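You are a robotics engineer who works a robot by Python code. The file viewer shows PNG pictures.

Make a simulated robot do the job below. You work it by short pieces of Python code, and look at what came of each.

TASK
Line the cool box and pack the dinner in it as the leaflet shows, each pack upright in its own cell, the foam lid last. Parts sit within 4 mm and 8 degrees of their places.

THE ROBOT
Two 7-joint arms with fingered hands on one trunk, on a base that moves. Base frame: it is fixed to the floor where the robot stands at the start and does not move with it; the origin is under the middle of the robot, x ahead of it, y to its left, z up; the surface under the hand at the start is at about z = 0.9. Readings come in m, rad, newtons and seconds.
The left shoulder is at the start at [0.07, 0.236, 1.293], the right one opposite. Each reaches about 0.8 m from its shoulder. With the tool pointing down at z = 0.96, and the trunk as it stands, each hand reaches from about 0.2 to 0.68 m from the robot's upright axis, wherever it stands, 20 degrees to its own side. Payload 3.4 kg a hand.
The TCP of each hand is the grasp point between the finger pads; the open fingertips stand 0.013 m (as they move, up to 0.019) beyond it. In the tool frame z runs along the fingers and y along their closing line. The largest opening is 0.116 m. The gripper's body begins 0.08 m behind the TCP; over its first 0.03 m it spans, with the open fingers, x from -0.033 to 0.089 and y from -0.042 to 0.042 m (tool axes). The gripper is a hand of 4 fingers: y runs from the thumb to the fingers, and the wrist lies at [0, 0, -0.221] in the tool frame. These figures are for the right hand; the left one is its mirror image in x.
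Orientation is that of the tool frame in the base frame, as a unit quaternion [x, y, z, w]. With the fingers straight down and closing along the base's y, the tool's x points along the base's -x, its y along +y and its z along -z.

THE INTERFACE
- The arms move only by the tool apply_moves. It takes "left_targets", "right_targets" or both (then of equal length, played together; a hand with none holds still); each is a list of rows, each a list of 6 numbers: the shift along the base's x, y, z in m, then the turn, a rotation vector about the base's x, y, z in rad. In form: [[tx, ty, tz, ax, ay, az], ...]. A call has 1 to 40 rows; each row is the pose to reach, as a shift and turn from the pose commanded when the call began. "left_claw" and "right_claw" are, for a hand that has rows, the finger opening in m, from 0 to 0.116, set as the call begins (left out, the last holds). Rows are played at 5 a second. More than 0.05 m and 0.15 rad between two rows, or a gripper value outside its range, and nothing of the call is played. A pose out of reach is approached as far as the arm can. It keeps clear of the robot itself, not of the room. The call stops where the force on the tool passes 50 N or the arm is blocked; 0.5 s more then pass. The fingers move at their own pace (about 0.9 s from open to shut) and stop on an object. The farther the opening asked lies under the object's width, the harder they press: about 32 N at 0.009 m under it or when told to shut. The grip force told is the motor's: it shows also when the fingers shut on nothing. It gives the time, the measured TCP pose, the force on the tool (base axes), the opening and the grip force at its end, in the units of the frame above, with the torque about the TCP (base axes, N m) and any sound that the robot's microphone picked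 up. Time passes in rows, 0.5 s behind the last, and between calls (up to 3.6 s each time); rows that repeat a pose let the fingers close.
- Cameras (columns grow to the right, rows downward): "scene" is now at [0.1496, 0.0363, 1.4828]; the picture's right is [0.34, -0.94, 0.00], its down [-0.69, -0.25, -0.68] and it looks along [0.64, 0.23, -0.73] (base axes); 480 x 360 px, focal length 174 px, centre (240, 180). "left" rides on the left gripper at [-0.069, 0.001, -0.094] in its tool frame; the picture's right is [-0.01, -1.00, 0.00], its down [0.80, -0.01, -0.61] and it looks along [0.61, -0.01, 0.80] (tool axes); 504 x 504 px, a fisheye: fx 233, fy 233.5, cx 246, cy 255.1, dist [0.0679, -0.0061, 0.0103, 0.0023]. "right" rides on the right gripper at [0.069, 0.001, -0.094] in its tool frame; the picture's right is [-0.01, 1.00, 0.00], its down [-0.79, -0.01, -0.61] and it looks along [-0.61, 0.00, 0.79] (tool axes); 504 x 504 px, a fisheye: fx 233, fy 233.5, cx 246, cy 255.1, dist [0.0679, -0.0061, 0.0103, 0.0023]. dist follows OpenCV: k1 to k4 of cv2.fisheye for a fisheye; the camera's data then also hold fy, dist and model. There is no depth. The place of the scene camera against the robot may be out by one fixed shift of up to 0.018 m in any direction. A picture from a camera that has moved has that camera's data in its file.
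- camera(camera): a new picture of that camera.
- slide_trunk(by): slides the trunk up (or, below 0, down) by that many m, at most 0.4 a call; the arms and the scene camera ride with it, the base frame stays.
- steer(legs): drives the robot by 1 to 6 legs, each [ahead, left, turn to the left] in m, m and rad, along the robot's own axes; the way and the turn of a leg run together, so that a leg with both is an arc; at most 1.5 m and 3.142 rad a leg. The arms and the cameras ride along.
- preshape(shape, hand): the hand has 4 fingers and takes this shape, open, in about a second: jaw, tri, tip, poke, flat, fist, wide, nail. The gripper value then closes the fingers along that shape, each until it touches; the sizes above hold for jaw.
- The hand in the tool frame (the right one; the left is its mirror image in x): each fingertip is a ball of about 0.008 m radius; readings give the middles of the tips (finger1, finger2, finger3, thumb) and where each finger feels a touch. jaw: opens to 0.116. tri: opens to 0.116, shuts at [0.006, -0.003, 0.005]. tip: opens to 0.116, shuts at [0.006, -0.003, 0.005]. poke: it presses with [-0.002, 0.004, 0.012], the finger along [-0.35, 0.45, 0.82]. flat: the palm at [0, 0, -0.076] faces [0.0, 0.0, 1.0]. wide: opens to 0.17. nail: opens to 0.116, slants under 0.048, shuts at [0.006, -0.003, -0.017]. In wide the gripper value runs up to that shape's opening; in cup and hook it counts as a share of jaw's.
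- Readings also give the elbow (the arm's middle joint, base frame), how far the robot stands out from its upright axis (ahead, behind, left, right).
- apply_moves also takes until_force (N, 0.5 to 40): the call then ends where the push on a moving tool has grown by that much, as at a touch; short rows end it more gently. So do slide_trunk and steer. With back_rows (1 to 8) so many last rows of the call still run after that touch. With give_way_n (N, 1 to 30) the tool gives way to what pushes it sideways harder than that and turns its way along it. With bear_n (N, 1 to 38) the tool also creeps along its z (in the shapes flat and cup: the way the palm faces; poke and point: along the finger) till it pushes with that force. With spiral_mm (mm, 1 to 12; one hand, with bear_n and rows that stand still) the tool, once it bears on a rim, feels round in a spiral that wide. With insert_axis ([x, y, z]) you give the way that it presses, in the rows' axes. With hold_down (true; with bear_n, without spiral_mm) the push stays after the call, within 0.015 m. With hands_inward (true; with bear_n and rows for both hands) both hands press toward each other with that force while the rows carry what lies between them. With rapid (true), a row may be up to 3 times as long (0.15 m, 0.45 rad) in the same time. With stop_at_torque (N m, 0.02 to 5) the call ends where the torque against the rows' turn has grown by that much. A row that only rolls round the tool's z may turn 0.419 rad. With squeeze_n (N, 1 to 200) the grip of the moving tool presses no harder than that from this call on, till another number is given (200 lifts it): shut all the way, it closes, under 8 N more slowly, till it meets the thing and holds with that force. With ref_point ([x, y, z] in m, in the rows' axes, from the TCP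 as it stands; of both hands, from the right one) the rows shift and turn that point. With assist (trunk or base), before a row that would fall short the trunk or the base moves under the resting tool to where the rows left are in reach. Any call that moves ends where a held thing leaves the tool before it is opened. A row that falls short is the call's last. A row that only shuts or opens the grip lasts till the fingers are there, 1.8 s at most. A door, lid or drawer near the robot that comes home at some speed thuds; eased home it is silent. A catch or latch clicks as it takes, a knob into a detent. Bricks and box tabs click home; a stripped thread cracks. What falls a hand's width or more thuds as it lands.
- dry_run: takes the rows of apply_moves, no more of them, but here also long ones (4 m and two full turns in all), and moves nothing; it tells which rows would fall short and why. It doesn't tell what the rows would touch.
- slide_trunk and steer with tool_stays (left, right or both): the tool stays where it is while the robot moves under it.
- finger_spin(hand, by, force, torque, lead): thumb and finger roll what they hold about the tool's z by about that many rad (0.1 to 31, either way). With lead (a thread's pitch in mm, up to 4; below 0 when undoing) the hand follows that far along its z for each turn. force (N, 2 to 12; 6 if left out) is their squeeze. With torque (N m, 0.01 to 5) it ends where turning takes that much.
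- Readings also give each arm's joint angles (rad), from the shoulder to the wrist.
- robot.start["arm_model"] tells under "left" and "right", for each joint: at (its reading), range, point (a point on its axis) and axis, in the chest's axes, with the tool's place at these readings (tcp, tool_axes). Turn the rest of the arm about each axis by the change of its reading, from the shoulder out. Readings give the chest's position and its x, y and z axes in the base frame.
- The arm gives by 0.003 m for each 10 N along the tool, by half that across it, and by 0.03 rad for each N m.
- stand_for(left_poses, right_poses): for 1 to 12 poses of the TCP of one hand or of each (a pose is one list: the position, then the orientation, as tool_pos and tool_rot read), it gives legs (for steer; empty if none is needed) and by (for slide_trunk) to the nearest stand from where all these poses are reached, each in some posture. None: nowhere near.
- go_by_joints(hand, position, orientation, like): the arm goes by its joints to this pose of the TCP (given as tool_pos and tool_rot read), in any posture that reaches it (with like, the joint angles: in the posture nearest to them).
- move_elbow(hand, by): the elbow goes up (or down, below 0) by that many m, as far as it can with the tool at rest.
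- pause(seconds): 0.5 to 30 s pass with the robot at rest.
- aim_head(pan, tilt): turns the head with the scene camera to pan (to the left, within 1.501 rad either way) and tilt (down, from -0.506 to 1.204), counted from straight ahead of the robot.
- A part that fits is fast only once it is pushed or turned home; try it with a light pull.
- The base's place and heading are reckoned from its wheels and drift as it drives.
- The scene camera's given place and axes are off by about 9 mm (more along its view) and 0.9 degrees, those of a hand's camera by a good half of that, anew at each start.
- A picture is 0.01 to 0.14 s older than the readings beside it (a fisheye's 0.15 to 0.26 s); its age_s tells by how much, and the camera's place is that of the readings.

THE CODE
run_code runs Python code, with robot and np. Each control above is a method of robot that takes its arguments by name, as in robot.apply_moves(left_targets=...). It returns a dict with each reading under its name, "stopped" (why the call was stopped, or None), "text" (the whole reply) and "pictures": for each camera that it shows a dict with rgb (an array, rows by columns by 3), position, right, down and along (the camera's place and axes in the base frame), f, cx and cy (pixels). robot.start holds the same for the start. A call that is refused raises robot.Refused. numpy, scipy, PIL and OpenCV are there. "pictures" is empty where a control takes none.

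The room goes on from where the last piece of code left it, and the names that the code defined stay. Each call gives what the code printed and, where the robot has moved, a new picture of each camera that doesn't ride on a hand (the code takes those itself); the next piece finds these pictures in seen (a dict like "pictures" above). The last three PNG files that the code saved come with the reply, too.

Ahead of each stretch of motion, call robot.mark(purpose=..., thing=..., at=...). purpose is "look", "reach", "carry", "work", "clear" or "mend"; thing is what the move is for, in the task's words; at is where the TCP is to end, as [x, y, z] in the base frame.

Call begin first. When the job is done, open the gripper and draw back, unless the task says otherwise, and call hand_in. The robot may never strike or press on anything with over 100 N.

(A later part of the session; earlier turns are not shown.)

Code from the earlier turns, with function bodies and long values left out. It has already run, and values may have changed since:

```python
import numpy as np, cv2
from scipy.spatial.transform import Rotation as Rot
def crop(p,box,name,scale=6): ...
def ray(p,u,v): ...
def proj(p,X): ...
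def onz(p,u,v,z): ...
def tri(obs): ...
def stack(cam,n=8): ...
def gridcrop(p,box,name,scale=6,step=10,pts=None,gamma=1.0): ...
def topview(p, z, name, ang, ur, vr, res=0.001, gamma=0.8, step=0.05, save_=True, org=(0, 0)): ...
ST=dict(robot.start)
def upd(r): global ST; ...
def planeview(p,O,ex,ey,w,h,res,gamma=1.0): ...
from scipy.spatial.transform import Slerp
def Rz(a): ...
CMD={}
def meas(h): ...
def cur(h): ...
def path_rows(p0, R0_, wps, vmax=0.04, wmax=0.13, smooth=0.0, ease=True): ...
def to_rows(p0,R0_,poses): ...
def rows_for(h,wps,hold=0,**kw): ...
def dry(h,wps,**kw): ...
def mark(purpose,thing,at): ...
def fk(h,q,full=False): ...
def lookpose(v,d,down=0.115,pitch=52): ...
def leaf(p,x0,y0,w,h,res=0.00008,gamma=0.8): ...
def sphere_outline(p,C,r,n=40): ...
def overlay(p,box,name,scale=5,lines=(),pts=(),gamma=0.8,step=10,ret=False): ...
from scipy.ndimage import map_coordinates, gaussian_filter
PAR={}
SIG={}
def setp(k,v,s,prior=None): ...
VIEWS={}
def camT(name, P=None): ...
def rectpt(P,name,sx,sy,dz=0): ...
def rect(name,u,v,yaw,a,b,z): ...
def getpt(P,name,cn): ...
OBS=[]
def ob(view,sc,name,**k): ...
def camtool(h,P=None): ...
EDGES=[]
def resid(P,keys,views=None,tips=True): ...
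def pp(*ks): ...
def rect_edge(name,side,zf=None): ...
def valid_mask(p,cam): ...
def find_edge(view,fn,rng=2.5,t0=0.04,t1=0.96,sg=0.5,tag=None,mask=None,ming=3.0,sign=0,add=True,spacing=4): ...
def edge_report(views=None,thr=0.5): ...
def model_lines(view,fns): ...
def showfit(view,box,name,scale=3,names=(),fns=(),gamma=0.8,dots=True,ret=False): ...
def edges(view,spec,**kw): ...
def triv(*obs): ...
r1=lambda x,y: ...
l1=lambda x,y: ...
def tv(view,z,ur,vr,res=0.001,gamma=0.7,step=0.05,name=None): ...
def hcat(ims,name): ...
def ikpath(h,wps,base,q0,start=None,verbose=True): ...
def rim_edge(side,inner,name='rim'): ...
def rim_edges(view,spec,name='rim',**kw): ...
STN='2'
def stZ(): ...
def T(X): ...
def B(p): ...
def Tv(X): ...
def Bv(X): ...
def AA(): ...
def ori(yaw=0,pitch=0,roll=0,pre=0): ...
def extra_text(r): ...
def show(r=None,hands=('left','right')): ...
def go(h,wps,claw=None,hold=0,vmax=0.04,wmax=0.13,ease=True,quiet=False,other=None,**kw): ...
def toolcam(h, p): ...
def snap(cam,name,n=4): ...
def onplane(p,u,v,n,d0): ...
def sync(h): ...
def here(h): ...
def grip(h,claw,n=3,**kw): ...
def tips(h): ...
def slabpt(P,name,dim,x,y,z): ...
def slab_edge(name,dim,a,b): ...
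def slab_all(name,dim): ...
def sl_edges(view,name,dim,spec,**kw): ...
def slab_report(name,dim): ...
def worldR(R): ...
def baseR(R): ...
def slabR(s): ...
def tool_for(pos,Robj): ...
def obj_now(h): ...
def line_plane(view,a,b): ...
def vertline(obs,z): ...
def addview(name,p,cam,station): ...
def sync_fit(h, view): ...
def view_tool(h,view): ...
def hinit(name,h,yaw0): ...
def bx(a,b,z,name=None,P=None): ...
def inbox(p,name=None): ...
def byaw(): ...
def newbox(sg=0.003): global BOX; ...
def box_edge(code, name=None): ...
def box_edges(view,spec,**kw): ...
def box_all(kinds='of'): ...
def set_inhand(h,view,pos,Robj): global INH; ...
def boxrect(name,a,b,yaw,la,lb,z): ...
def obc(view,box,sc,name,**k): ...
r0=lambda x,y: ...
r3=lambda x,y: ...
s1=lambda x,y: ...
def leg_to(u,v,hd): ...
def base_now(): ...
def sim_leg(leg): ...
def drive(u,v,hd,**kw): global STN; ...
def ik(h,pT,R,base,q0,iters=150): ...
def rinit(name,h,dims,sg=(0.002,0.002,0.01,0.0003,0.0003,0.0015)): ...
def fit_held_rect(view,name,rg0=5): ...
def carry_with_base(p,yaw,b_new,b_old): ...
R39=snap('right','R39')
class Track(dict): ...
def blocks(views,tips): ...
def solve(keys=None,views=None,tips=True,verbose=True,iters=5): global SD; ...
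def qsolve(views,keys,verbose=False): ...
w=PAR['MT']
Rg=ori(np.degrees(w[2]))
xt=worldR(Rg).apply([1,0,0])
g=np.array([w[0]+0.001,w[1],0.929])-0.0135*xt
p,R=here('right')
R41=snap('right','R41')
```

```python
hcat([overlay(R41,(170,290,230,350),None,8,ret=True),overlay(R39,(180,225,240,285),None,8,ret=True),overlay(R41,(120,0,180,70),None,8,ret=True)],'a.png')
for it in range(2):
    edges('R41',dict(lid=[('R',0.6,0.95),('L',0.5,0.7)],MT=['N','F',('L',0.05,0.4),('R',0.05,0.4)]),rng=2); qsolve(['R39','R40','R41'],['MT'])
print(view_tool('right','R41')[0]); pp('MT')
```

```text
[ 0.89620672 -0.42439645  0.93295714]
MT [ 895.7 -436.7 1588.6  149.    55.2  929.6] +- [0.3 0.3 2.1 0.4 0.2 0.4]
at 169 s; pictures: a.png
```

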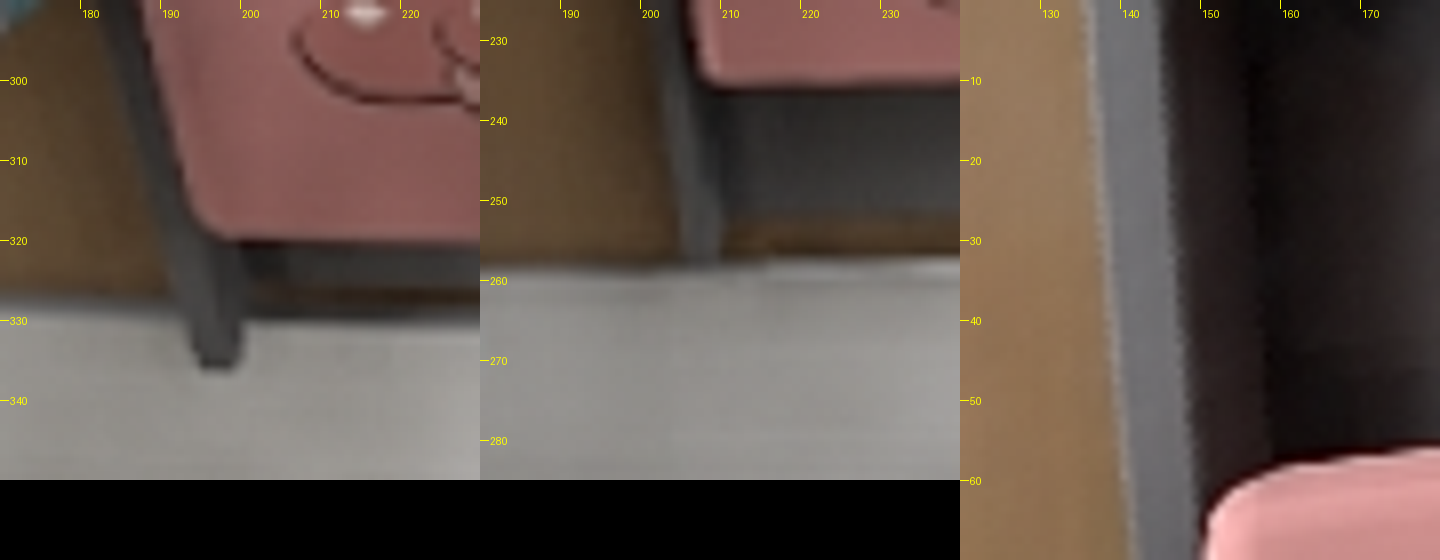

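```python
print('lip end',triv(('R41',196.8,336.3),('R39',207.3,258.5)))
print('mat left edge',onz(camT('R41'),215,326,0.905),onz(camT('R39'),225,251.5,0.905))
# lip inner top edge & inner bottom edge in R41 at row 40
for z in (0.912,0.916,0.92,0.924): print(z,onz(camT('R41'),147.3,40,z).round(4),onz(camT('R41'),138.7,40,z).round(4))
print('foot',onz(camT('R41'),157.5,40,0.905))
```

```text
lip end (array([ 0.9293, -0.3165,  0.9152]), [[-0.4, -0.0], [0.3, 0.0]])
mat left edge [ 0.91334574 -0.31888379  0.905     ] [ 0.90674709 -0.32033027  0.905     ]
0.912 [ 0.9317 -0.5229  0.912 ] [ 0.9357 -0.5235  0.912 ]
0.916 [ 0.9301 -0.5219  0.916 ] [ 0.934  -0.5225  0.916 ]
0.92 [ 0.9286 -0.5209  0.92  ] [ 0.9324 -0.5215  0.92  ]
0.924 [ 0.9271 -0.5199  0.924 ] [ 0.9307 -0.5205  0.924 ]
foot [ 0.92934642 -0.523839    0.905     ]
at 169 s; pictures: none, as the robot has not moved
```

```python
p,R=here('right')
mark('carry','meat pack',bx(-0.013,0,0.94))
go('right',[(p+[0.001,0,0.018],R,0.006)],hold=1); print(ST['right_touch'],ST['right_fingertips'])
R42=snap('right','R42')
hcat([overlay(R41,(140,30,320,340),None,3.5,ret=True),overlay(R42,(140,30,320,340),None,3.5,ret=True)],'a.png')
```

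```text
right err mm [1. 0. 1.] deg [ 0.13 -0.19 -0.  ]
t 170.6 stopped: None
right T [ 0.8964 -0.425   0.9499] F [-0.   0.4 -2.5] M [ 0.03  0.01 -0.01] open 0.05 grip 17.6 q [ 1.03  1.55 -1.5   1.   -1.31  1.17  0.27]
base [ 0.1551 -0.239 ] hd 51.2 chest z 1.3004
[[0.0189, 0.0292, 0.0048], [-0.0192, 0.028, 0.0048], [-0.0191, -0.028, 0.0045], [0.0188, -0.0284, 0.0042]] [[0.019, 0.0324, 0.0044], [-0.019, 0.0328, 0.0047], [-0.0194, -0.0329, 0.0053], [0.0191, -0.0327, 0.0032]]
R42 tool by cam [ 0.8958 -0.4256  0.9484] vs cmd mm [ 0.4 -0.6 -0.5] deg [-0.12 -0.16  0.12]
at 171 s; pictures: scene, a.png
```

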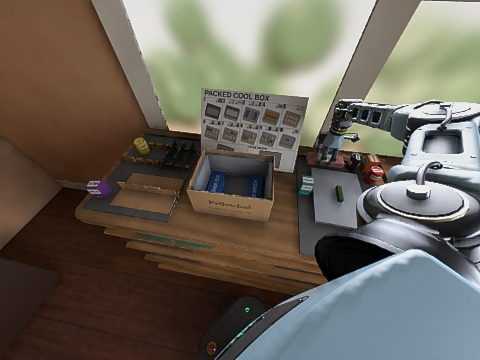

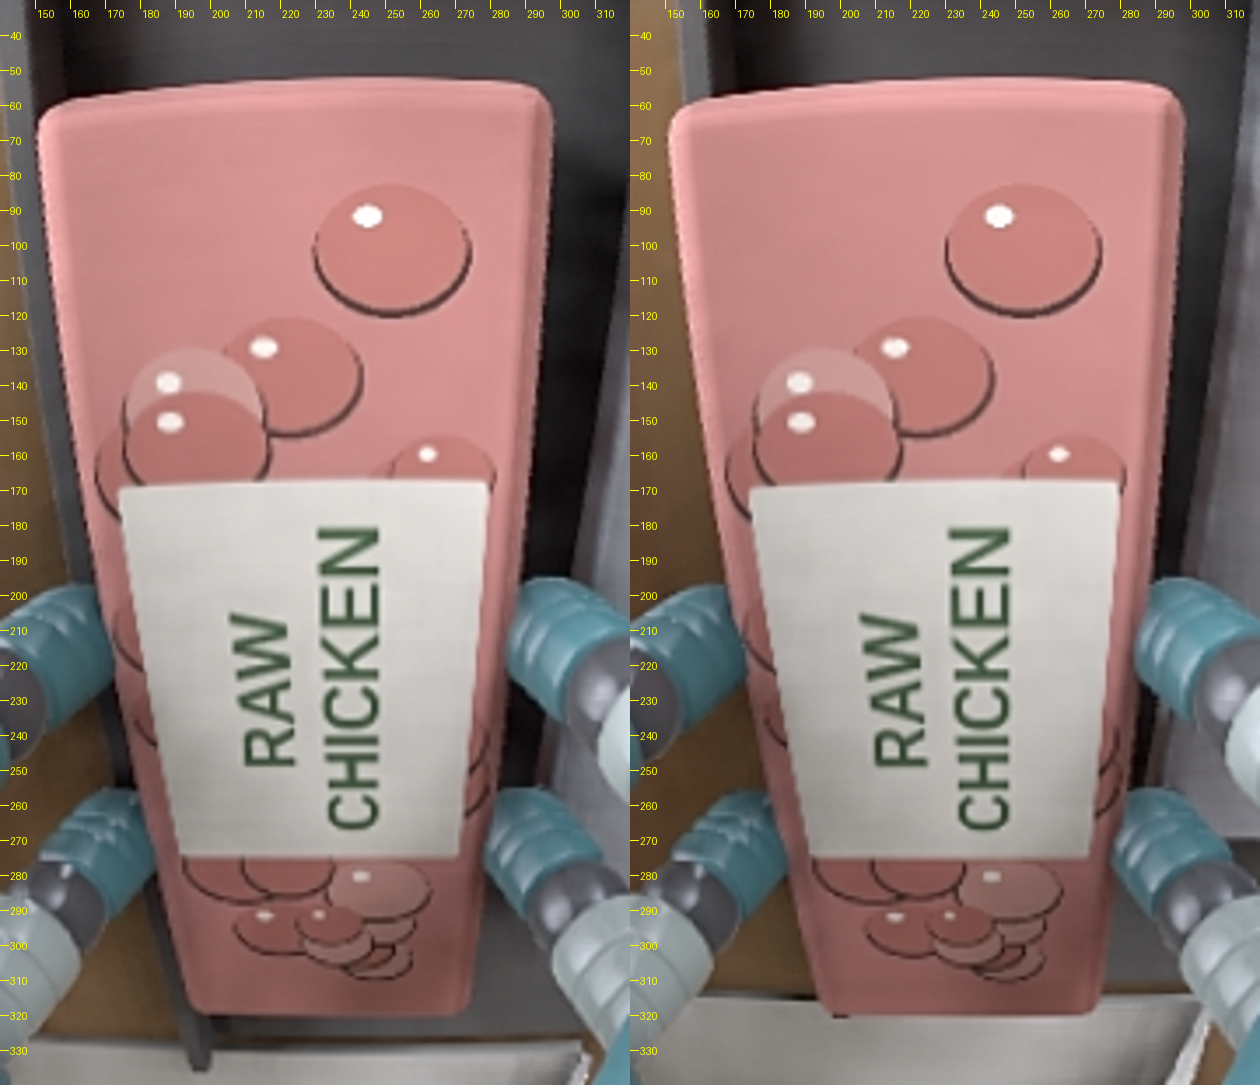

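```python
w=PAR['MT']; tp,Rw=view_tool('right','R41')
INH=(Rw.inv().apply(np.array([w[0],w[1],w[5]])-tp),Rw.inv()*Rz(w[2])); print(INH[0])
Ro=Rz(np.radians(180+byaw()))
p,R=here('right')
go('right',[(p+[-0.005,0,0.04],R,0.02),((0.85,-0.425,1.05),ori(95),0.03),((0.76,-0.36,1.084),ori(120),0.03),tool_for(bx(0,0,1.081),Ro)+(0.03,)],wmax=0.11)
```

```text
[0.01234335 0.00076359 0.00334272]
right err mm [1.4 2.8 1.3] deg [ 0.08  0.02 -0.28]
t 176.0 stopped: None
right T [ 0.6527 -0.0749  1.0857] F [ 0.1  0.7 -2.3] M [ 0.03  0.01 -0.02] open 0.0502 grip 18.3 q [ 1.26  1.15 -1.18  1.96 -1.65  1.71  0.06]
base [ 0.1551 -0.239 ] hd 51.2 chest z 1.2981
at 176 s; pictures: scene
```

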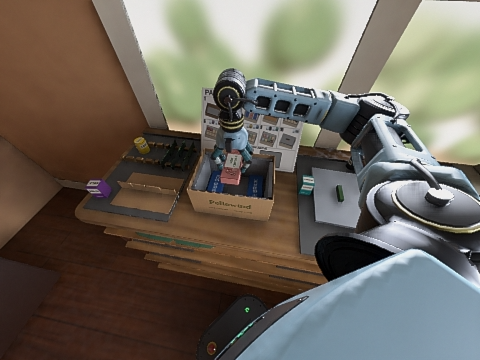

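```python
R43=snap('right','R43'); rinit('HB5','right',(0.1488,0.0552),sg=(0.005,0.005,0.02,0.0003,0.0003,0.002))
BE=[('Fo',0.15,0.85),('Lo',0.5,0.95),('Ro',0.5,0.95)]
showfit('R43',(0,0,504,380),'b.png',2,['HB5','I1','I2'],box_all('o'))
for it in range(4):
    rg=[5,3,2,2][it]
    for i,(s,a,b) in enumerate([('N',0.15,0.85),('F',0.15,0.85),('L',0.05,0.35),('R',0.05,0.35),('L',0.8,0.95),('R',0.8,0.95)]): find_edge('R43',rect_edge('HB5',s),t0=a,t1=b,tag='h%d'%i,rng=rg)
    box_edges('R43',BE,rng=rg)
    qsolve(['R43','R39','R40','R41','S39'],['HB5','st_'+STN,'MT'],it==3)
edge_report(['R43'],0.4); pp('v_R43','st_'+STN); w=PAR['HB5']; print(inbox([w[0],w[1],w[5]]).round(4),round(np.degrees(w[2])-byaw(),2))
showfit('R43',(0,0,504,380),'a.png',2.5,['HB5','I1','I2'],box_all('o'))
```

```text
R43 tool by cam [ 0.6541 -0.0744  1.0849] vs cmd mm [2.8 3.4 0.6] deg [-0.15 -0.19 -0.1 ]
n 622 median|r| 0.15 rms 0.35
R43 h2 3 -1.07 0.04
R43 h3 22 0.17 0.59
R43 h5 5 -0.51 0.28
v_R43 [-0.3  1.1  1.7 -0.4 -1.2  0.5] +- [0.5 0.4 0.3 1.4 1.3 1.4]
st_4 [ 3.7  1.4 -0.5] +- [0.5 0.4 1.3]
[-0.0025  0.0029  1.0798] -180.53
at 176 s; pictures: b.png, a.png
```

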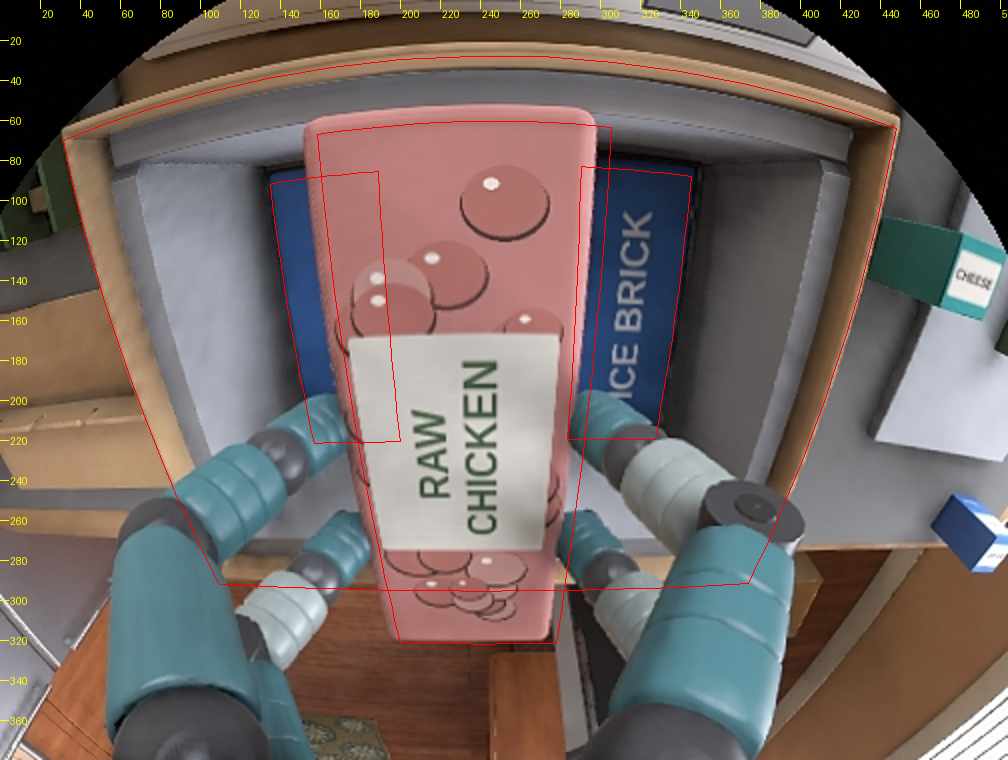

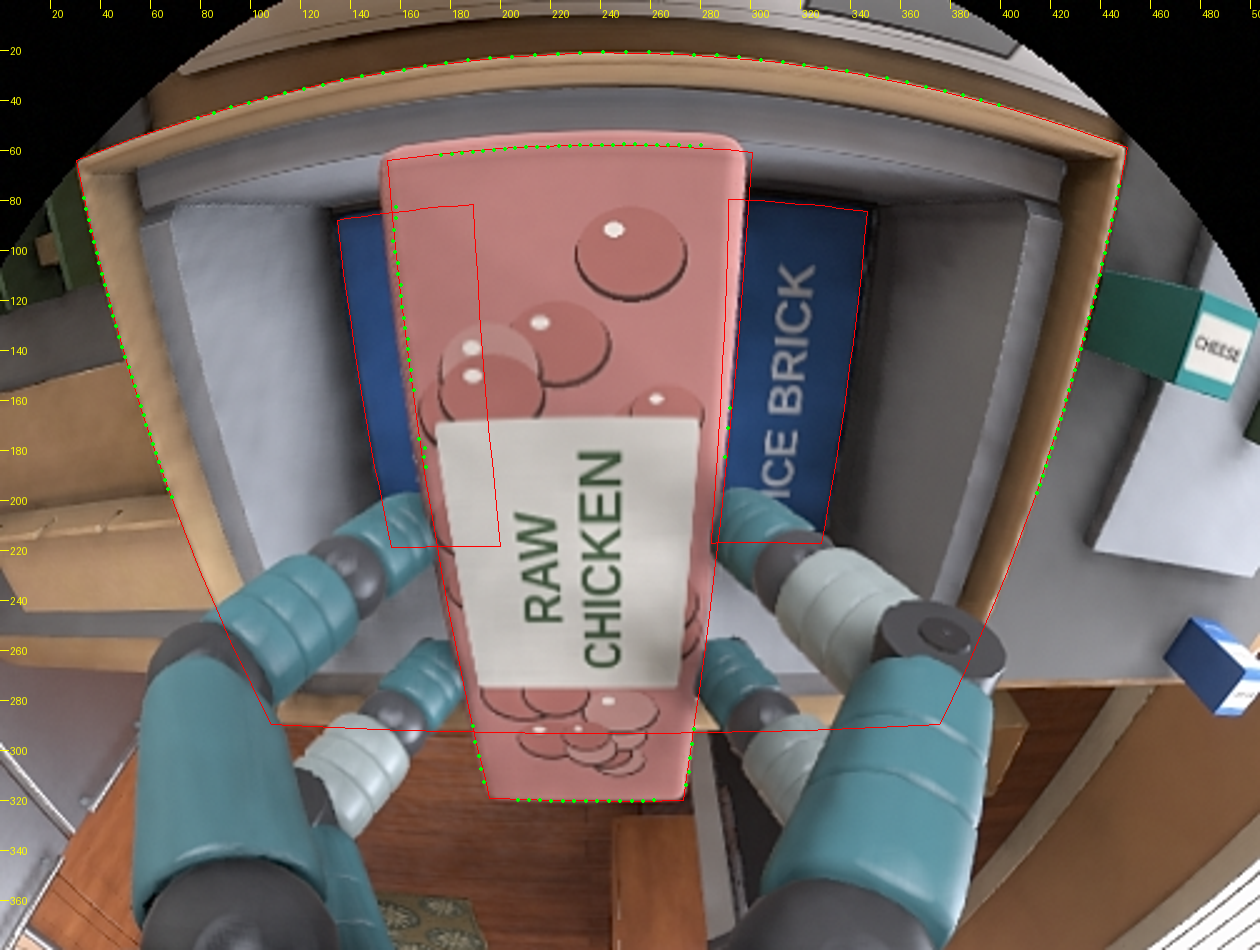

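```python
EDGES[:]=[e for e in EDGES if not(e['view']=='R43' and e['tag'].startswith('h'))]
qsolve(['R43','R39','R40','R41','S39'],['st_'+STN,'MT'])
sync_fit('right','R43'); po,Rob=obj_now('right'); print(inbox(po),np.degrees((Ro.inv()*Rob).as_rotvec()))
Ro=Rz(np.radians(180+byaw()))
r=go('right',[tool_for(bx(0,0,1.066),Ro)+(0.012,),tool_for(bx(0,0,0.948),Ro)+(0.02,)],until_force=4)
```

```text
[-0.00064003  0.00369293  1.08106316] [ 0.12366694  0.10118289 -0.06315854]
right err mm [-2.6 -4.9  1.9] deg [0.23 0.22 0.3 ]
t 181.8 stopped: None
right T [ 0.6487 -0.0826  0.9533] F [-0.4  0.4 -2.8] M [ 0.02  0.03 -0.01] open 0.0502 grip 18.2 q [ 1.02  1.13 -1.31  1.89 -1.86  1.4   0.02]
base [ 0.1538 -0.24  ] hd 51.3 chest z 1.2981
at 182 s; pictures: scene
```

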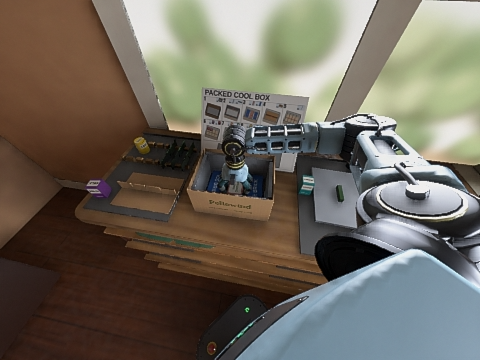

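```python
R44=snap('right','R44')
for it in range(3):
    rg=[3.5,2,2][it]
    edges('R44',dict(I2=[('R',0.55,0.9),('F',0.15,0.85)],I1=[('L',0.55,0.9),('F',0.15,0.85)]),rng=rg,ming=0.8)
    find_edge('R44',rect_edge('I2','L',lambda P:P['floor'][5]+0.002),t0=0.55,t1=0.9,tag='bot',rng=rg,ming=0.8)
    find_edge('R44',rect_edge('I1','R',lambda P:P['floor'][5]+0.002),t0=0.55,t1=0.9,tag='bot1',rng=rg,ming=0.8)
    qsolve(['R44'],[])
edge_report(['R44'],0.4); pp('v_R44'); sync_fit('right','R44'); po,Rob=obj_now('right'); print(inbox(po),np.degrees((Ro.inv()*Rob).as_rotvec()))
rinit('HB5','right',(0.1488,0.0552))
showfit('R44',(0,0,504,380),'a.png',2.5,['HB5','I1','I2'],box_all('f'),gamma=0.6)
```

```text
R44 tool by cam [ 0.6498 -0.0806  0.9521] vs cmd mm [-1.5 -2.9  0.8] deg [0.31 0.04 0.36]
R44 I1F 15 -0.19 0.74
v_R44 [ 0.5 -0.1 -1.  -0.   0.9 -1.7] +- [0.2 0.2 0.1 1.4 1.  1.1]
[-0.00095921 -0.00331872  0.94944433] [-0.32659365 -0.03116955  0.46811073]
at 182 s; pictures: a.png
```

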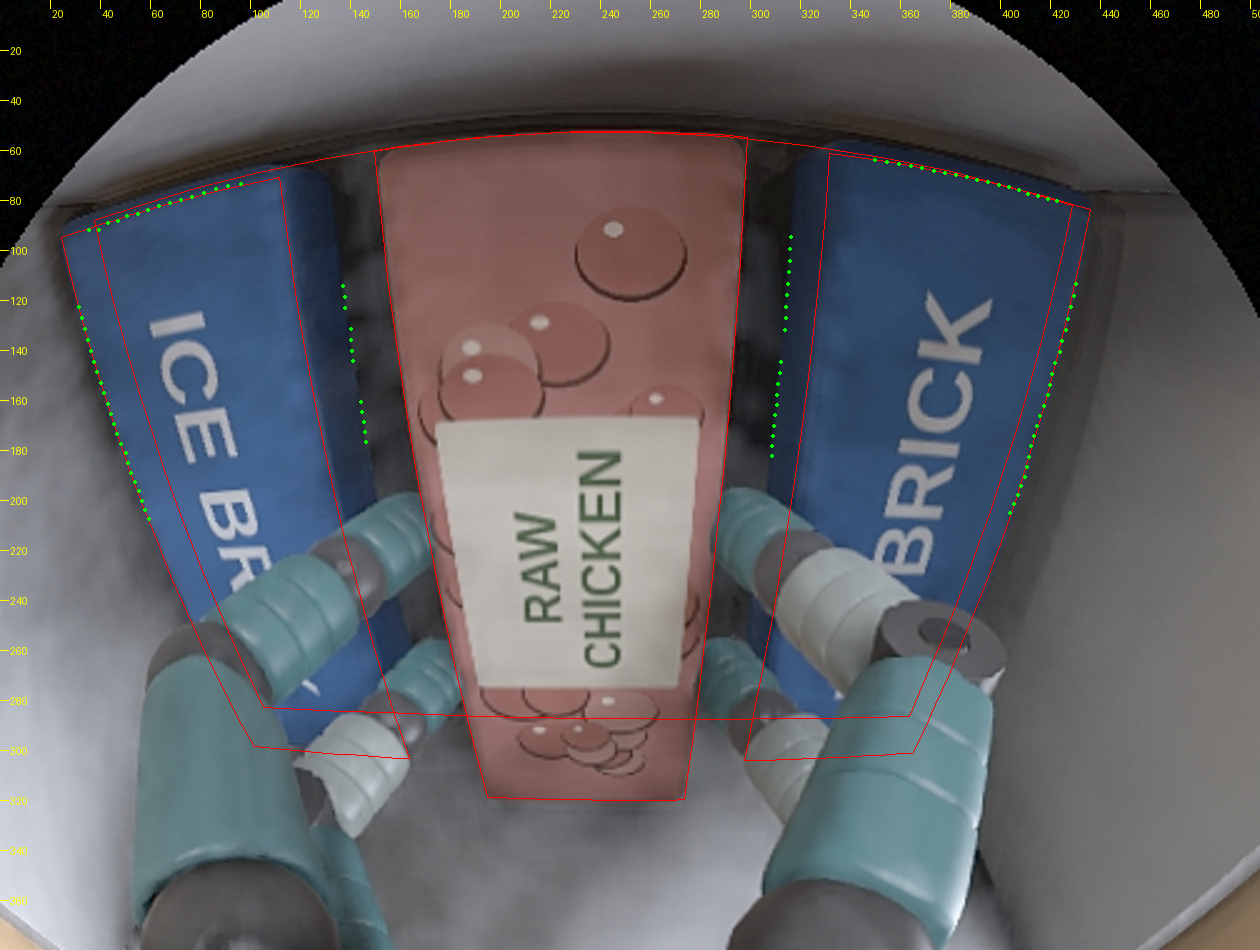

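```python
def go(h,wps,claw=None,hold=0,vmax=0.04,wmax=0.13,ease=True,quiet=False,other=None,**kw):
    start=cur(h)
    rows,poses=rows_for(h,wps,hold=hold,vmax=vmax,wmax=wmax,ease=ease)
    args={h+'_targets':rows}
    if claw is not None: args[h+'_claw']=claw
    o='left' if h=='right' else 'right'
    if other is not None:
        rows2,poses2=rows_for(o,other['wps'],vmax=other.get('vmax',0.04),wmax=0.13)
        n=max(len(rows),len(rows2)); rows+= [rows[-1]]*(n-len(rows)); rows2+=[rows2[-1]]*(n-len(rows2))
        args[h+'_targets']=rows; args[o+'_targets']=rows2
        if other.get('claw') is not None: args[o+'_claw']=other['claw']
    assert len(rows)<=40,len(rows)
    r=upd(robot.apply_moves(**args,**kw))
    for hh,ps in [(h,poses)]+([(o,poses2)] if other is not None else []):
        m=meas(hh); err=np.linalg.norm(m[0]-ps[-1][0])
        if r['stopped'] and hh==h and 'changed by as much' in r['stopped']:
            pl_=[start]+ps; best=None
            for a,b in zip(pl_[:-1],pl_[1:]):
                d=b[0]-a[0]; t=np.clip((m[0]-a[0])@d/(d@d+1e-12),0,1); x=a[0]+t*d; e=np.linalg.norm(x-m[0])
                if best is None or e<best[0]: best=(e,x,Slerp([0,1],Rot.concatenate([a[1],b[1]]))(t))
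            CMD[hh]=best[1:]
        elif r['stopped'] or err>0.008 or 'bear_n' in kw or 'give_way_n' in kw: CMD.pop(hh,None)
        else: CMD[hh]=ps[-1]
        if not quiet: print(hh,'err mm',(1000*Tv(m[0]-ps[-1][0])).round(1),'deg',np.degrees(Tv((m[1]*ps[-1][1].inv()).as_rotvec())).round(2))
    if not quiet:
        ex=[l for l in extra_text(r) if 'joints allow' not in l and l!=r['stopped']]
        if ex: print(ex)
        print('t',r.get('clock'),'stopped:',(r.get('stopped') or 'no')[:75])
        for hh in ((h,) if other is None else ('left','right')):
            print(hh,'T',T(r[hh+'_tool_pos']).round(4),'F',Tv(r[hh+'_ft_force']).round(1),'M',Tv(r[hh+'_moment']).round(2),'open',r[hh+'_opening'],'grip',r[hh+'_grip_force'],'q',np.round(r[hh+'_joint angles'],2))
    return r
r=go('right',[tool_for(bx(0.001,0,0.945),Ro)+(0.004,),tool_for(bx(0.001,0,0.934),Ro)+(0.004,)],until_force=4)
R45=snap('right','R45')
p,R=here('right')
mark('clear','meat pack',p+[0,0,0.13])
grip('right',0.059,n=1,quiet=True)
go('right',[(p+[0,0,0.015],R,0.008),(p+[-0.004,0,0.06],R),(p+[-0.004,0,0.135],R)])
```

```text
right err mm [ 1.  -0.4  3.1] deg [-0.16 -0.06 -0.42]
t 183.8 stopped: stopped in row 6 (right hand): the force on the tool changed by as much as 
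right T [ 0.6533 -0.0781  0.9405] F [ 0.9 -0.1 -0.6] M [0.   0.01 0.02] open 0.0502 grip 17.7 q [ 1.01  1.1  -1.32  1.85 -1.88  1.39  0.02]
R45 tool by cam [ 0.6553 -0.0773  0.9402] vs cmd mm [ 3.   0.3 -0.3] deg [-0.18 -0.21 -0.31]
right err mm [-0.7 -2.   1.5] deg [-0.03  0.04 -0.42]
t 186.4 stopped: no
right T [ 0.6476 -0.0797  1.077 ] F [-0.9  0.5  0.9] M [ 0.02  0.03 -0.02] open 0.0584 grip 0.0 q [ 1.21  1.16 -1.15  1.98 -1.67  1.7   0.07]
at 186 s; pictures: scene
```

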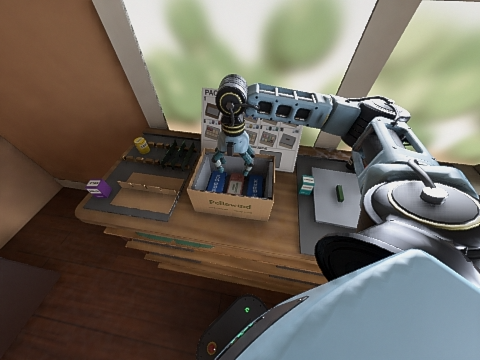

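```python
R46=snap('right','R46')
boxrect('M1',0,0,0,0.1488,0.0552,0.9378); SIG['M1']=np.array([0.004,0.004,0.03,0.0003,0.0003,0.0006])
for it in range(3):
    rg=[3.5,2,2][it]
    edges('R46',dict(I2=[('R',0.3,0.9)],I1=[('L',0.3,0.9)],M1=[('L',0.15,0.85),('R',0.15,0.85),('N',0.15,0.85),('F',0.15,0.85)]),rng=rg,ming=0.8)
    box_edges('R46',[('Fo',0.15,0.85),('Lo',0.5,0.95),('Ro',0.5,0.95),('No',0.42,0.55)],rng=rg)
    qsolve(['R46','R38','R30','R44'],['M1','I1','I2'])
edge_report(['R46'],0.4); pp('v_R46')
for n in ['I1','M1','I2']: w=PAR[n]; print(n,inbox([w[0],w[1],w[5]]).round(4),np.degrees(w[2])-byaw())
showfit('R46',(0,0,504,340),'a.png',3,['I1','I2','M1'],box_all('o'),gamma=0.7)
```

```text
R46 tool by cam [ 0.6504 -0.0767  1.0753] vs cmd mm [ 2.1  1.  -0.2] deg [ 0.   -0.25 -0.37]
R46 M1N 6 0.22 0.63
R46 boxFo0 40 0.32 0.7
R46 boxNo3 8 -0.35 0.75
v_R46 [ 1.4 -1.   0.4 -0.3 -0.1  2. ] +- [0.4 0.2 0.1 1.2 1.2 1.3]
I1 [0.     0.0758 0.9375] -0.5498209737056186
M1 [0.0016 0.0005 0.9382] -0.28660977582810787
I2 [ 0.001  -0.0756  0.9369] 1.085301835625037
at 186 s; pictures: a.png
```

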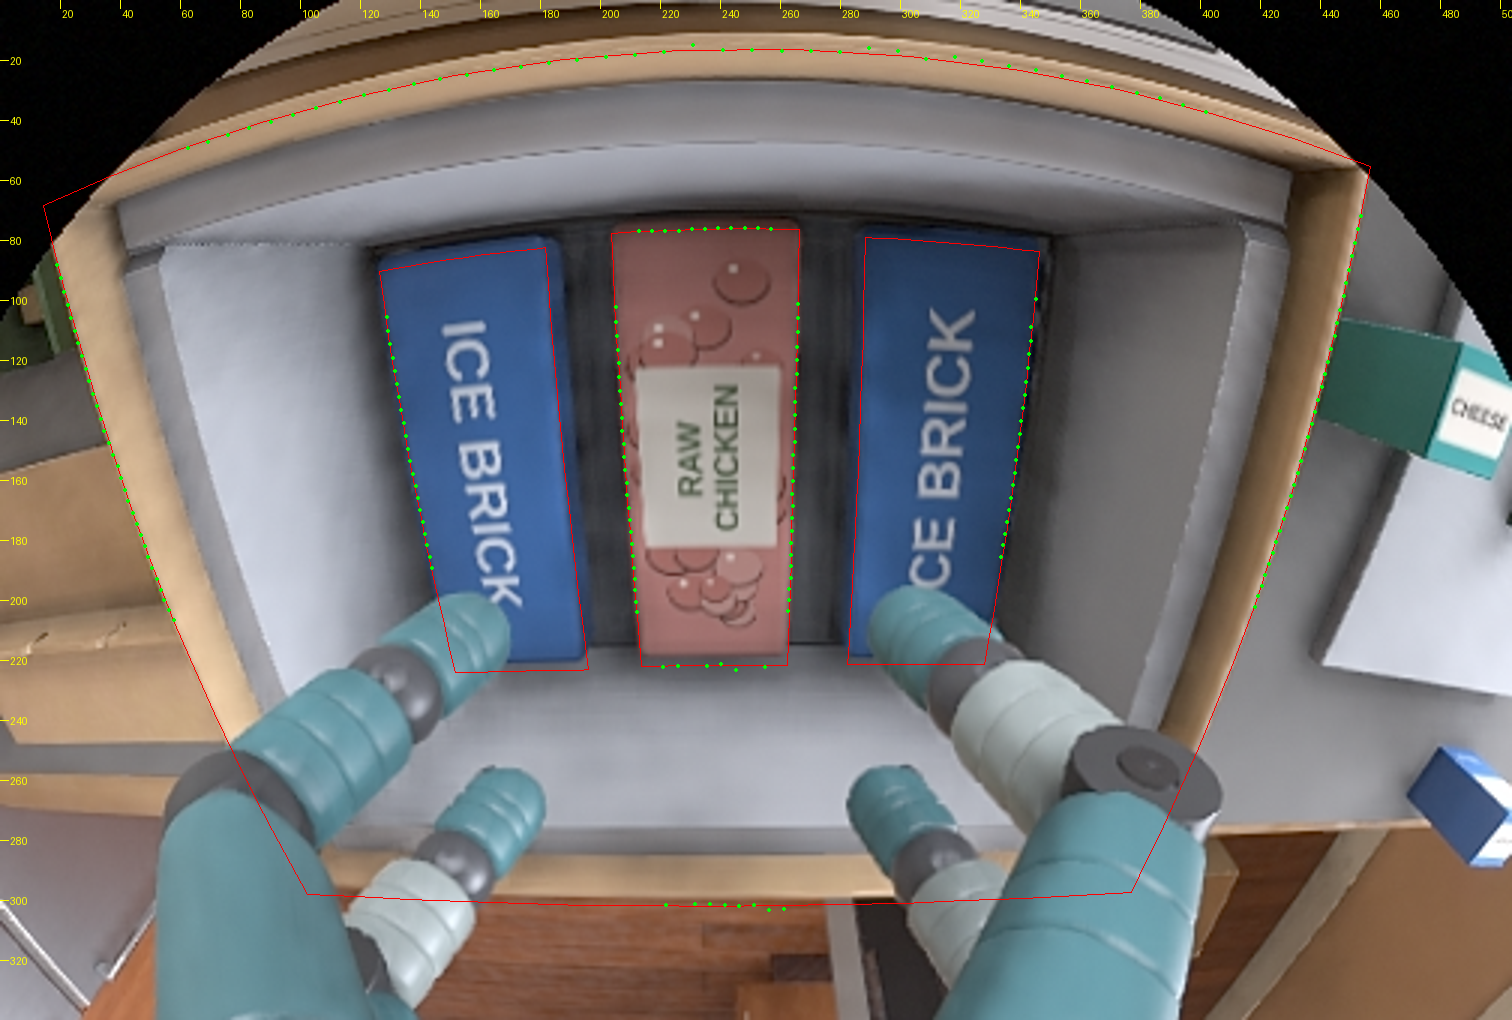

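```python
def snap(cam,name,n=3):
    ps=[robot.camera(camera=cam)['pictures'][cam] for _ in range(n)]
    p=dict(ps[-1]); p['rgb']=np.mean([np.asarray(q['rgb'],float) for q in ps],0)
    if cam!='scene':
        tp,R=toolcam(cam,p); d=np.array(ST[cam+'_tool_pos'])-tp
        if np.linalg.norm(d)<0.006: p['position']=np.array(p['position'])+0.5*d; tp=tp+0.5*d
        print(name,'tool',T(tp).round(4),*(('vs cmd mm',(1000*Tv(tp-CMD[cam][0])).round(1),'deg',np.degrees(Tv((R*CMD[cam][1].inv()).as_rotvec())).round(2)) if cam in CMD else ()))
    addview(name,p,cam,STN); return p
def gradimg(view):
    V=VIEWS[view]
    if 'gx' not in V:
        im=np.asarray(V['p']['rgb'],float); V['gx']=gaussian_filter(im,(0.9,0.9,0),order=(0,1,0)); V['gy']=gaussian_filter(im,(0.9,0.9,0),order=(1,0,0))
    return V['gx'],V['gy']
def coarse(view,segs,rng=0.006,step=0.0005,zr=(0,),yaws=(0,),piv=None):
    # best world shift of the given segments against the picture
    C=camT(view); gx,gy=gradimg(view); m=VIEWS[view].setdefault('mask',valid_mask(VIEWS[view]['p'],VIEWS[view]['cam']))
    X=[];Nn=[];ids=[]
    for i,(fn,a,b) in enumerate(segs):
        t=np.linspace(a,b,14); x=fn(PAR,t); px=proj(C,x); d=proj(C,fn(PAR,t+1e-3))-px; d/=np.linalg.norm(d,axis=1)[:,None]
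        ok=(px[:,0]>8)&(px[:,0]<m.shape[1]-8)&(px[:,1]>8)&(px[:,1]<m.shape[0]-8); ok[ok]&=m[px[ok,1].astype(int),px[ok,0].astype(int)]
        X.append(x[ok]); Nn.append(np.stack([-d[ok,1],d[ok,0]],1)); ids+=[i]*ok.sum()
    X=np.concatenate(X); Nn=np.concatenate(Nn); ids=np.array(ids); g=np.arange(-rng,rng+1e-9,step)
    D=np.array([(a,b,z) for a in g for b in g for z in zr]); best=(-1,)
    for yw in yaws:
        Xr=X if yw==0 else Rz(yw).apply(X-piv)+piv
        px=proj(C,Xr[None]+D[:,None]); co=[px[...,1]-0.5,px[...,0]-0.5]
        G=np.stack([map_coordinates(gx[...,c],co,order=1)*Nn[:,0]+map_coordinates(gy[...,c],co,order=1)*Nn[:,1] for c in range(3)],-1)
        sc_=sum(np.sqrt(np.linalg.norm(G[:,ids==i].mean(1),axis=-1)) for i in np.unique(ids))
        j=np.argmax(sc_)
        if sc_[j]>best[0]: best=(sc_[j],D[j],yw)
    return best[1] if len(yaws)==1 else best[1:]
def bsegs(spec): return [(box_edge(s[0]),s[1],s[2]) for s in spec]
def rsegs(name,spec): return [(rect_edge(name,s[0]),s[1],s[2]) for s in spec]
def shift_view(view,d):
    C=camT(view); M=np.array([C['right'],C['down'],C['along']]).T; PAR['v_'+view]=PAR['v_'+view]+np.concatenate([M.T@(-d),np.zeros(3)])
def shift_station(d): PAR['st_'+STN]=PAR['st_'+STN]+[-d[0],-d[1],0]
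EDGES[:]=[e for e in EDGES if e['view'] not in('R46','R44')]
for k in PAR:
    if k.startswith('v_'): SIG[k]=np.array([0.001]*3+[0.0015]*3)
def addview(name,p,cam,station):
    VIEWS[name]=dict(p=p,cam=cam,st=station)
    EDGES[:]=[e for e in EDGES if e['view']!=name]; OBS[:]=[o for o in OBS if o[0]!=name]
    setp('v_'+name,np.zeros(6),[0.001]*3+[0.0015]*3)
BE=[('Fo',0.15,0.85),('Lo',0.5,0.95),('Ro',0.5,0.95),('No',0.42,0.55)]
d=coarse('R46',bsegs(BE)); print(d); shift_view('R46',d)
for it in range(3):
    edges('R46',dict(I2=[('R',0.3,0.9),('F',0.15,0.85)],I1=[('L',0.3,0.9),('F',0.15,0.85)],M1=[('L',0.15,0.85),('R',0.15,0.85),('N',0.15,0.85),('F',0.15,0.85)]),rng=2,ming=0.8)
    box_edges('R46',BE,rng=2)
    qsolve(['R46','R38','R30'],['M1','I1','I2'])
edge_report(['R46'],0.4); pp('v_R46')
for n in ['I1','M1','I2']: w=PAR[n]; print(n,inbox([w[0],w[1],w[5]]).round(4),np.degrees(w[2])-byaw())
showfit('R46',(0,0,504,340),'a.png',2.2,['I1','I2','M1'],box_all('o'),gamma=0.7)
```

```text
[0.003 0.    0.   ]
v_R46 [ 1.5  0.9  1.8 -3.7  0.4  1. ] +- [0.4 0.2 0.1 1.2 1.2 1.3]
I1 [0.0003 0.0758 0.9377] -0.6500320190495159
M1 [0.0018 0.0005 0.9366] -0.23719342632685692
I2 [ 0.0015 -0.0757  0.9369] 1.1893654835805756
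at 186 s; pictures: a.png
```

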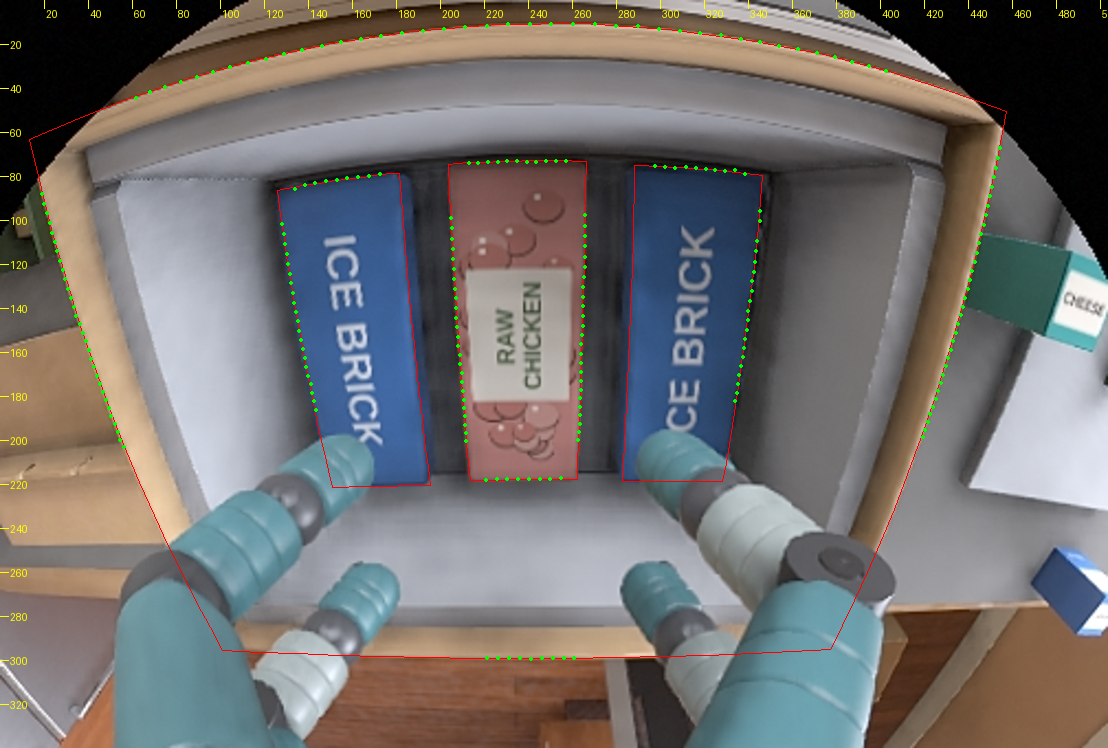

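```python
def drive(u,v,hd,**kw):
    global STN
    leg=leg_to(u,v,AA()+np.radians(hd)); w=sim_leg(leg); print('base front at most',w); assert w<0.45
    r=upd(robot.steer(legs=[leg],**kw)); CMD.clear()
    n=str(int(STN)+1); setp('st_'+n,PAR['st_'+STN],[0.012,0.012,0.025]); STN=n
    print([l for l in extra_text(r) if 'joints allow' not in l]); show(r); return r
LW=[('Dup',(0.604,0.255,1.04),ori(91.5)),('D',(0.604,0.255,0.936),ori(91.5)),('Bup',(0.664,-0.078,1.09),ori(92)),('B',(0.664,-0.078,0.969),ori(92)),('V1',(0.805,0.168,0.94),ori(1.5)),('V3',(0.805,0.256,0.94),ori(1.5)),
 ('BRup',(0.666,-0.136,1.09),ori(2)),('BR',(0.666,-0.136,0.972),ori(2)),('milk',(0.56,0.425,0.965),ori(90)),('corn',(0.816,0.399,0.965),ori(90)),('b2',(0.70,-0.047,1.0),ori(92))]
ikpath('left',LW,(0.16,0.06,-25,1.30),ST['left_joint angles'])
print(sim_leg(leg_to(0.16,0.06,AA()+np.radians(-25))))
```

```text
Dup      err 0.0000 worst 0.0000 reach 0.288 [ 1.03  1.73 -1.21  2.31 -1.63  1.39  1.06] elbow [0.43 0.5  1.32]
  D        err 0.0001 worst 0.0001 reach 0.319 [ 0.87  1.59 -1.39  2.18 -1.87  1.15  1.12] elbow [0.45 0.48 1.29]
  Bup      err 0.0002 worst 0.0002 reach 0.472 [ 1.35  0.41 -1.24  1.44 -1.8   1.78  1.44] elbow [0.59 0.21 1.25]
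  B        err 0.0001 worst 0.0001 reach 0.485 [ 1.17  0.4  -1.35  1.36 -1.94  1.56  1.4 ] elbow [0.58 0.21 1.21]
  V1       err 0.0000 worst 0.0002 reach 0.511 [ 1.17  0.89 -1.39  1.18 -1.75  1.36 -0.82] elbow [0.57 0.34 1.23]
  V3       err 0.0001 worst 0.0001 reach 0.506 [ 1.13  1.08 -1.37  1.22 -1.7   1.32 -0.97] elbow [0.54 0.39 1.24]
  BRup     err 0.0000 worst 0.0001 reach 0.515 [ 1.46  0.2  -1.35  1.15 -1.75  1.7  -0.17] elbow [0.58 0.15 1.28]
  BR       err 0.0002 worst 0.0002 reach 0.526 [ 1.28  0.17 -1.45  1.07 -1.85  1.49 -0.21] elbow [0.57 0.15 1.23]
  milk     err 0.0002 worst 0.0002 reach 0.322 [ 0.93  2.13 -1.59  2.17 -1.61  0.91  0.48] elbow [0.33 0.51 1.37]
  corn     err 0.0001 worst 0.0001 reach 0.533 [ 1.1   1.24 -1.3   1.01 -1.6   1.34  0.19] elbow [0.52 0.43 1.26]
  b2       err 0.0001 worst 0.0001 reach 0.486 [ 1.26  0.49 -1.37  1.35 -1.84  1.57  1.31] elbow [0.58 0.23 1.23]
0.425
at 186 s; pictures: none, as the robot has not moved
```

```python
mark('reach','cardboard deck',(0.604,0.255,0.936))
drive(0.16,0.06,-25)
upd(robot.aim_head(pan=0.35,tilt=0.9))
```

```text
base front at most 0.425
['cut short: leg 1']
t 190.2 stopped: None
left T [0.6684 0.1706 1.1532] F [0.4 0.  0.7] M [ 0.01 -0.    0.03] open 0.0261 grip 0.1 q [ 1.29  1.29 -1.01  2.02 -1.52  1.87  0.06]
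right T [ 0.4209 -0.3859  1.0756] F [ 0.4 -0.2  0. ] M [0.   0.05 0.  ] open 0.0584 grip 0.0 q [ 1.21  1.16 -1.15  1.98 -1.67  1.7   0.06]
base [0.1578 0.0618] hd -26.39 chest z 1.2984
at 192 s; pictures: scene
```

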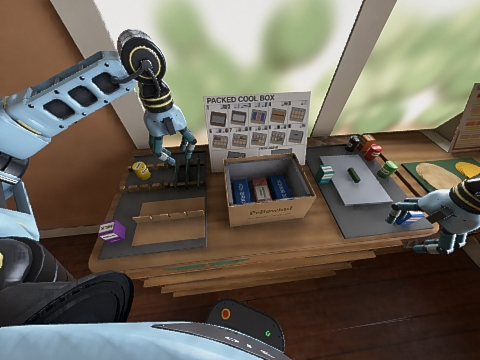

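```python
S47=snap('scene','S47');L47=snap('left','L47');R47=snap('right','R47')
d=coarse('L47',rsegs('deck',[('F',0.1,0.9),('N',0.1,0.9),('L',0.1,0.9),('R',0.1,0.9)]),rng=0.015,step=0.001); print(d); shift_station(d)
showfit('S47',(60,90,460,290),'a.png',3,['deck','lid','matL'],box_all('o'))
showfit('L47',(0,0,504,380),'b.png',3,['deck'],box_all('o'))
showfit('R47',(0,0,504,380),'c.png',2,['lid'],box_all('o'))
```

```text
L47 tool [0.6695 0.171  1.153 ]
R47 tool [ 0.4223 -0.3856  1.076 ]
[ 0.    -0.007  0.   ]
at 192 s; pictures: a.png, b.png, c.png
```

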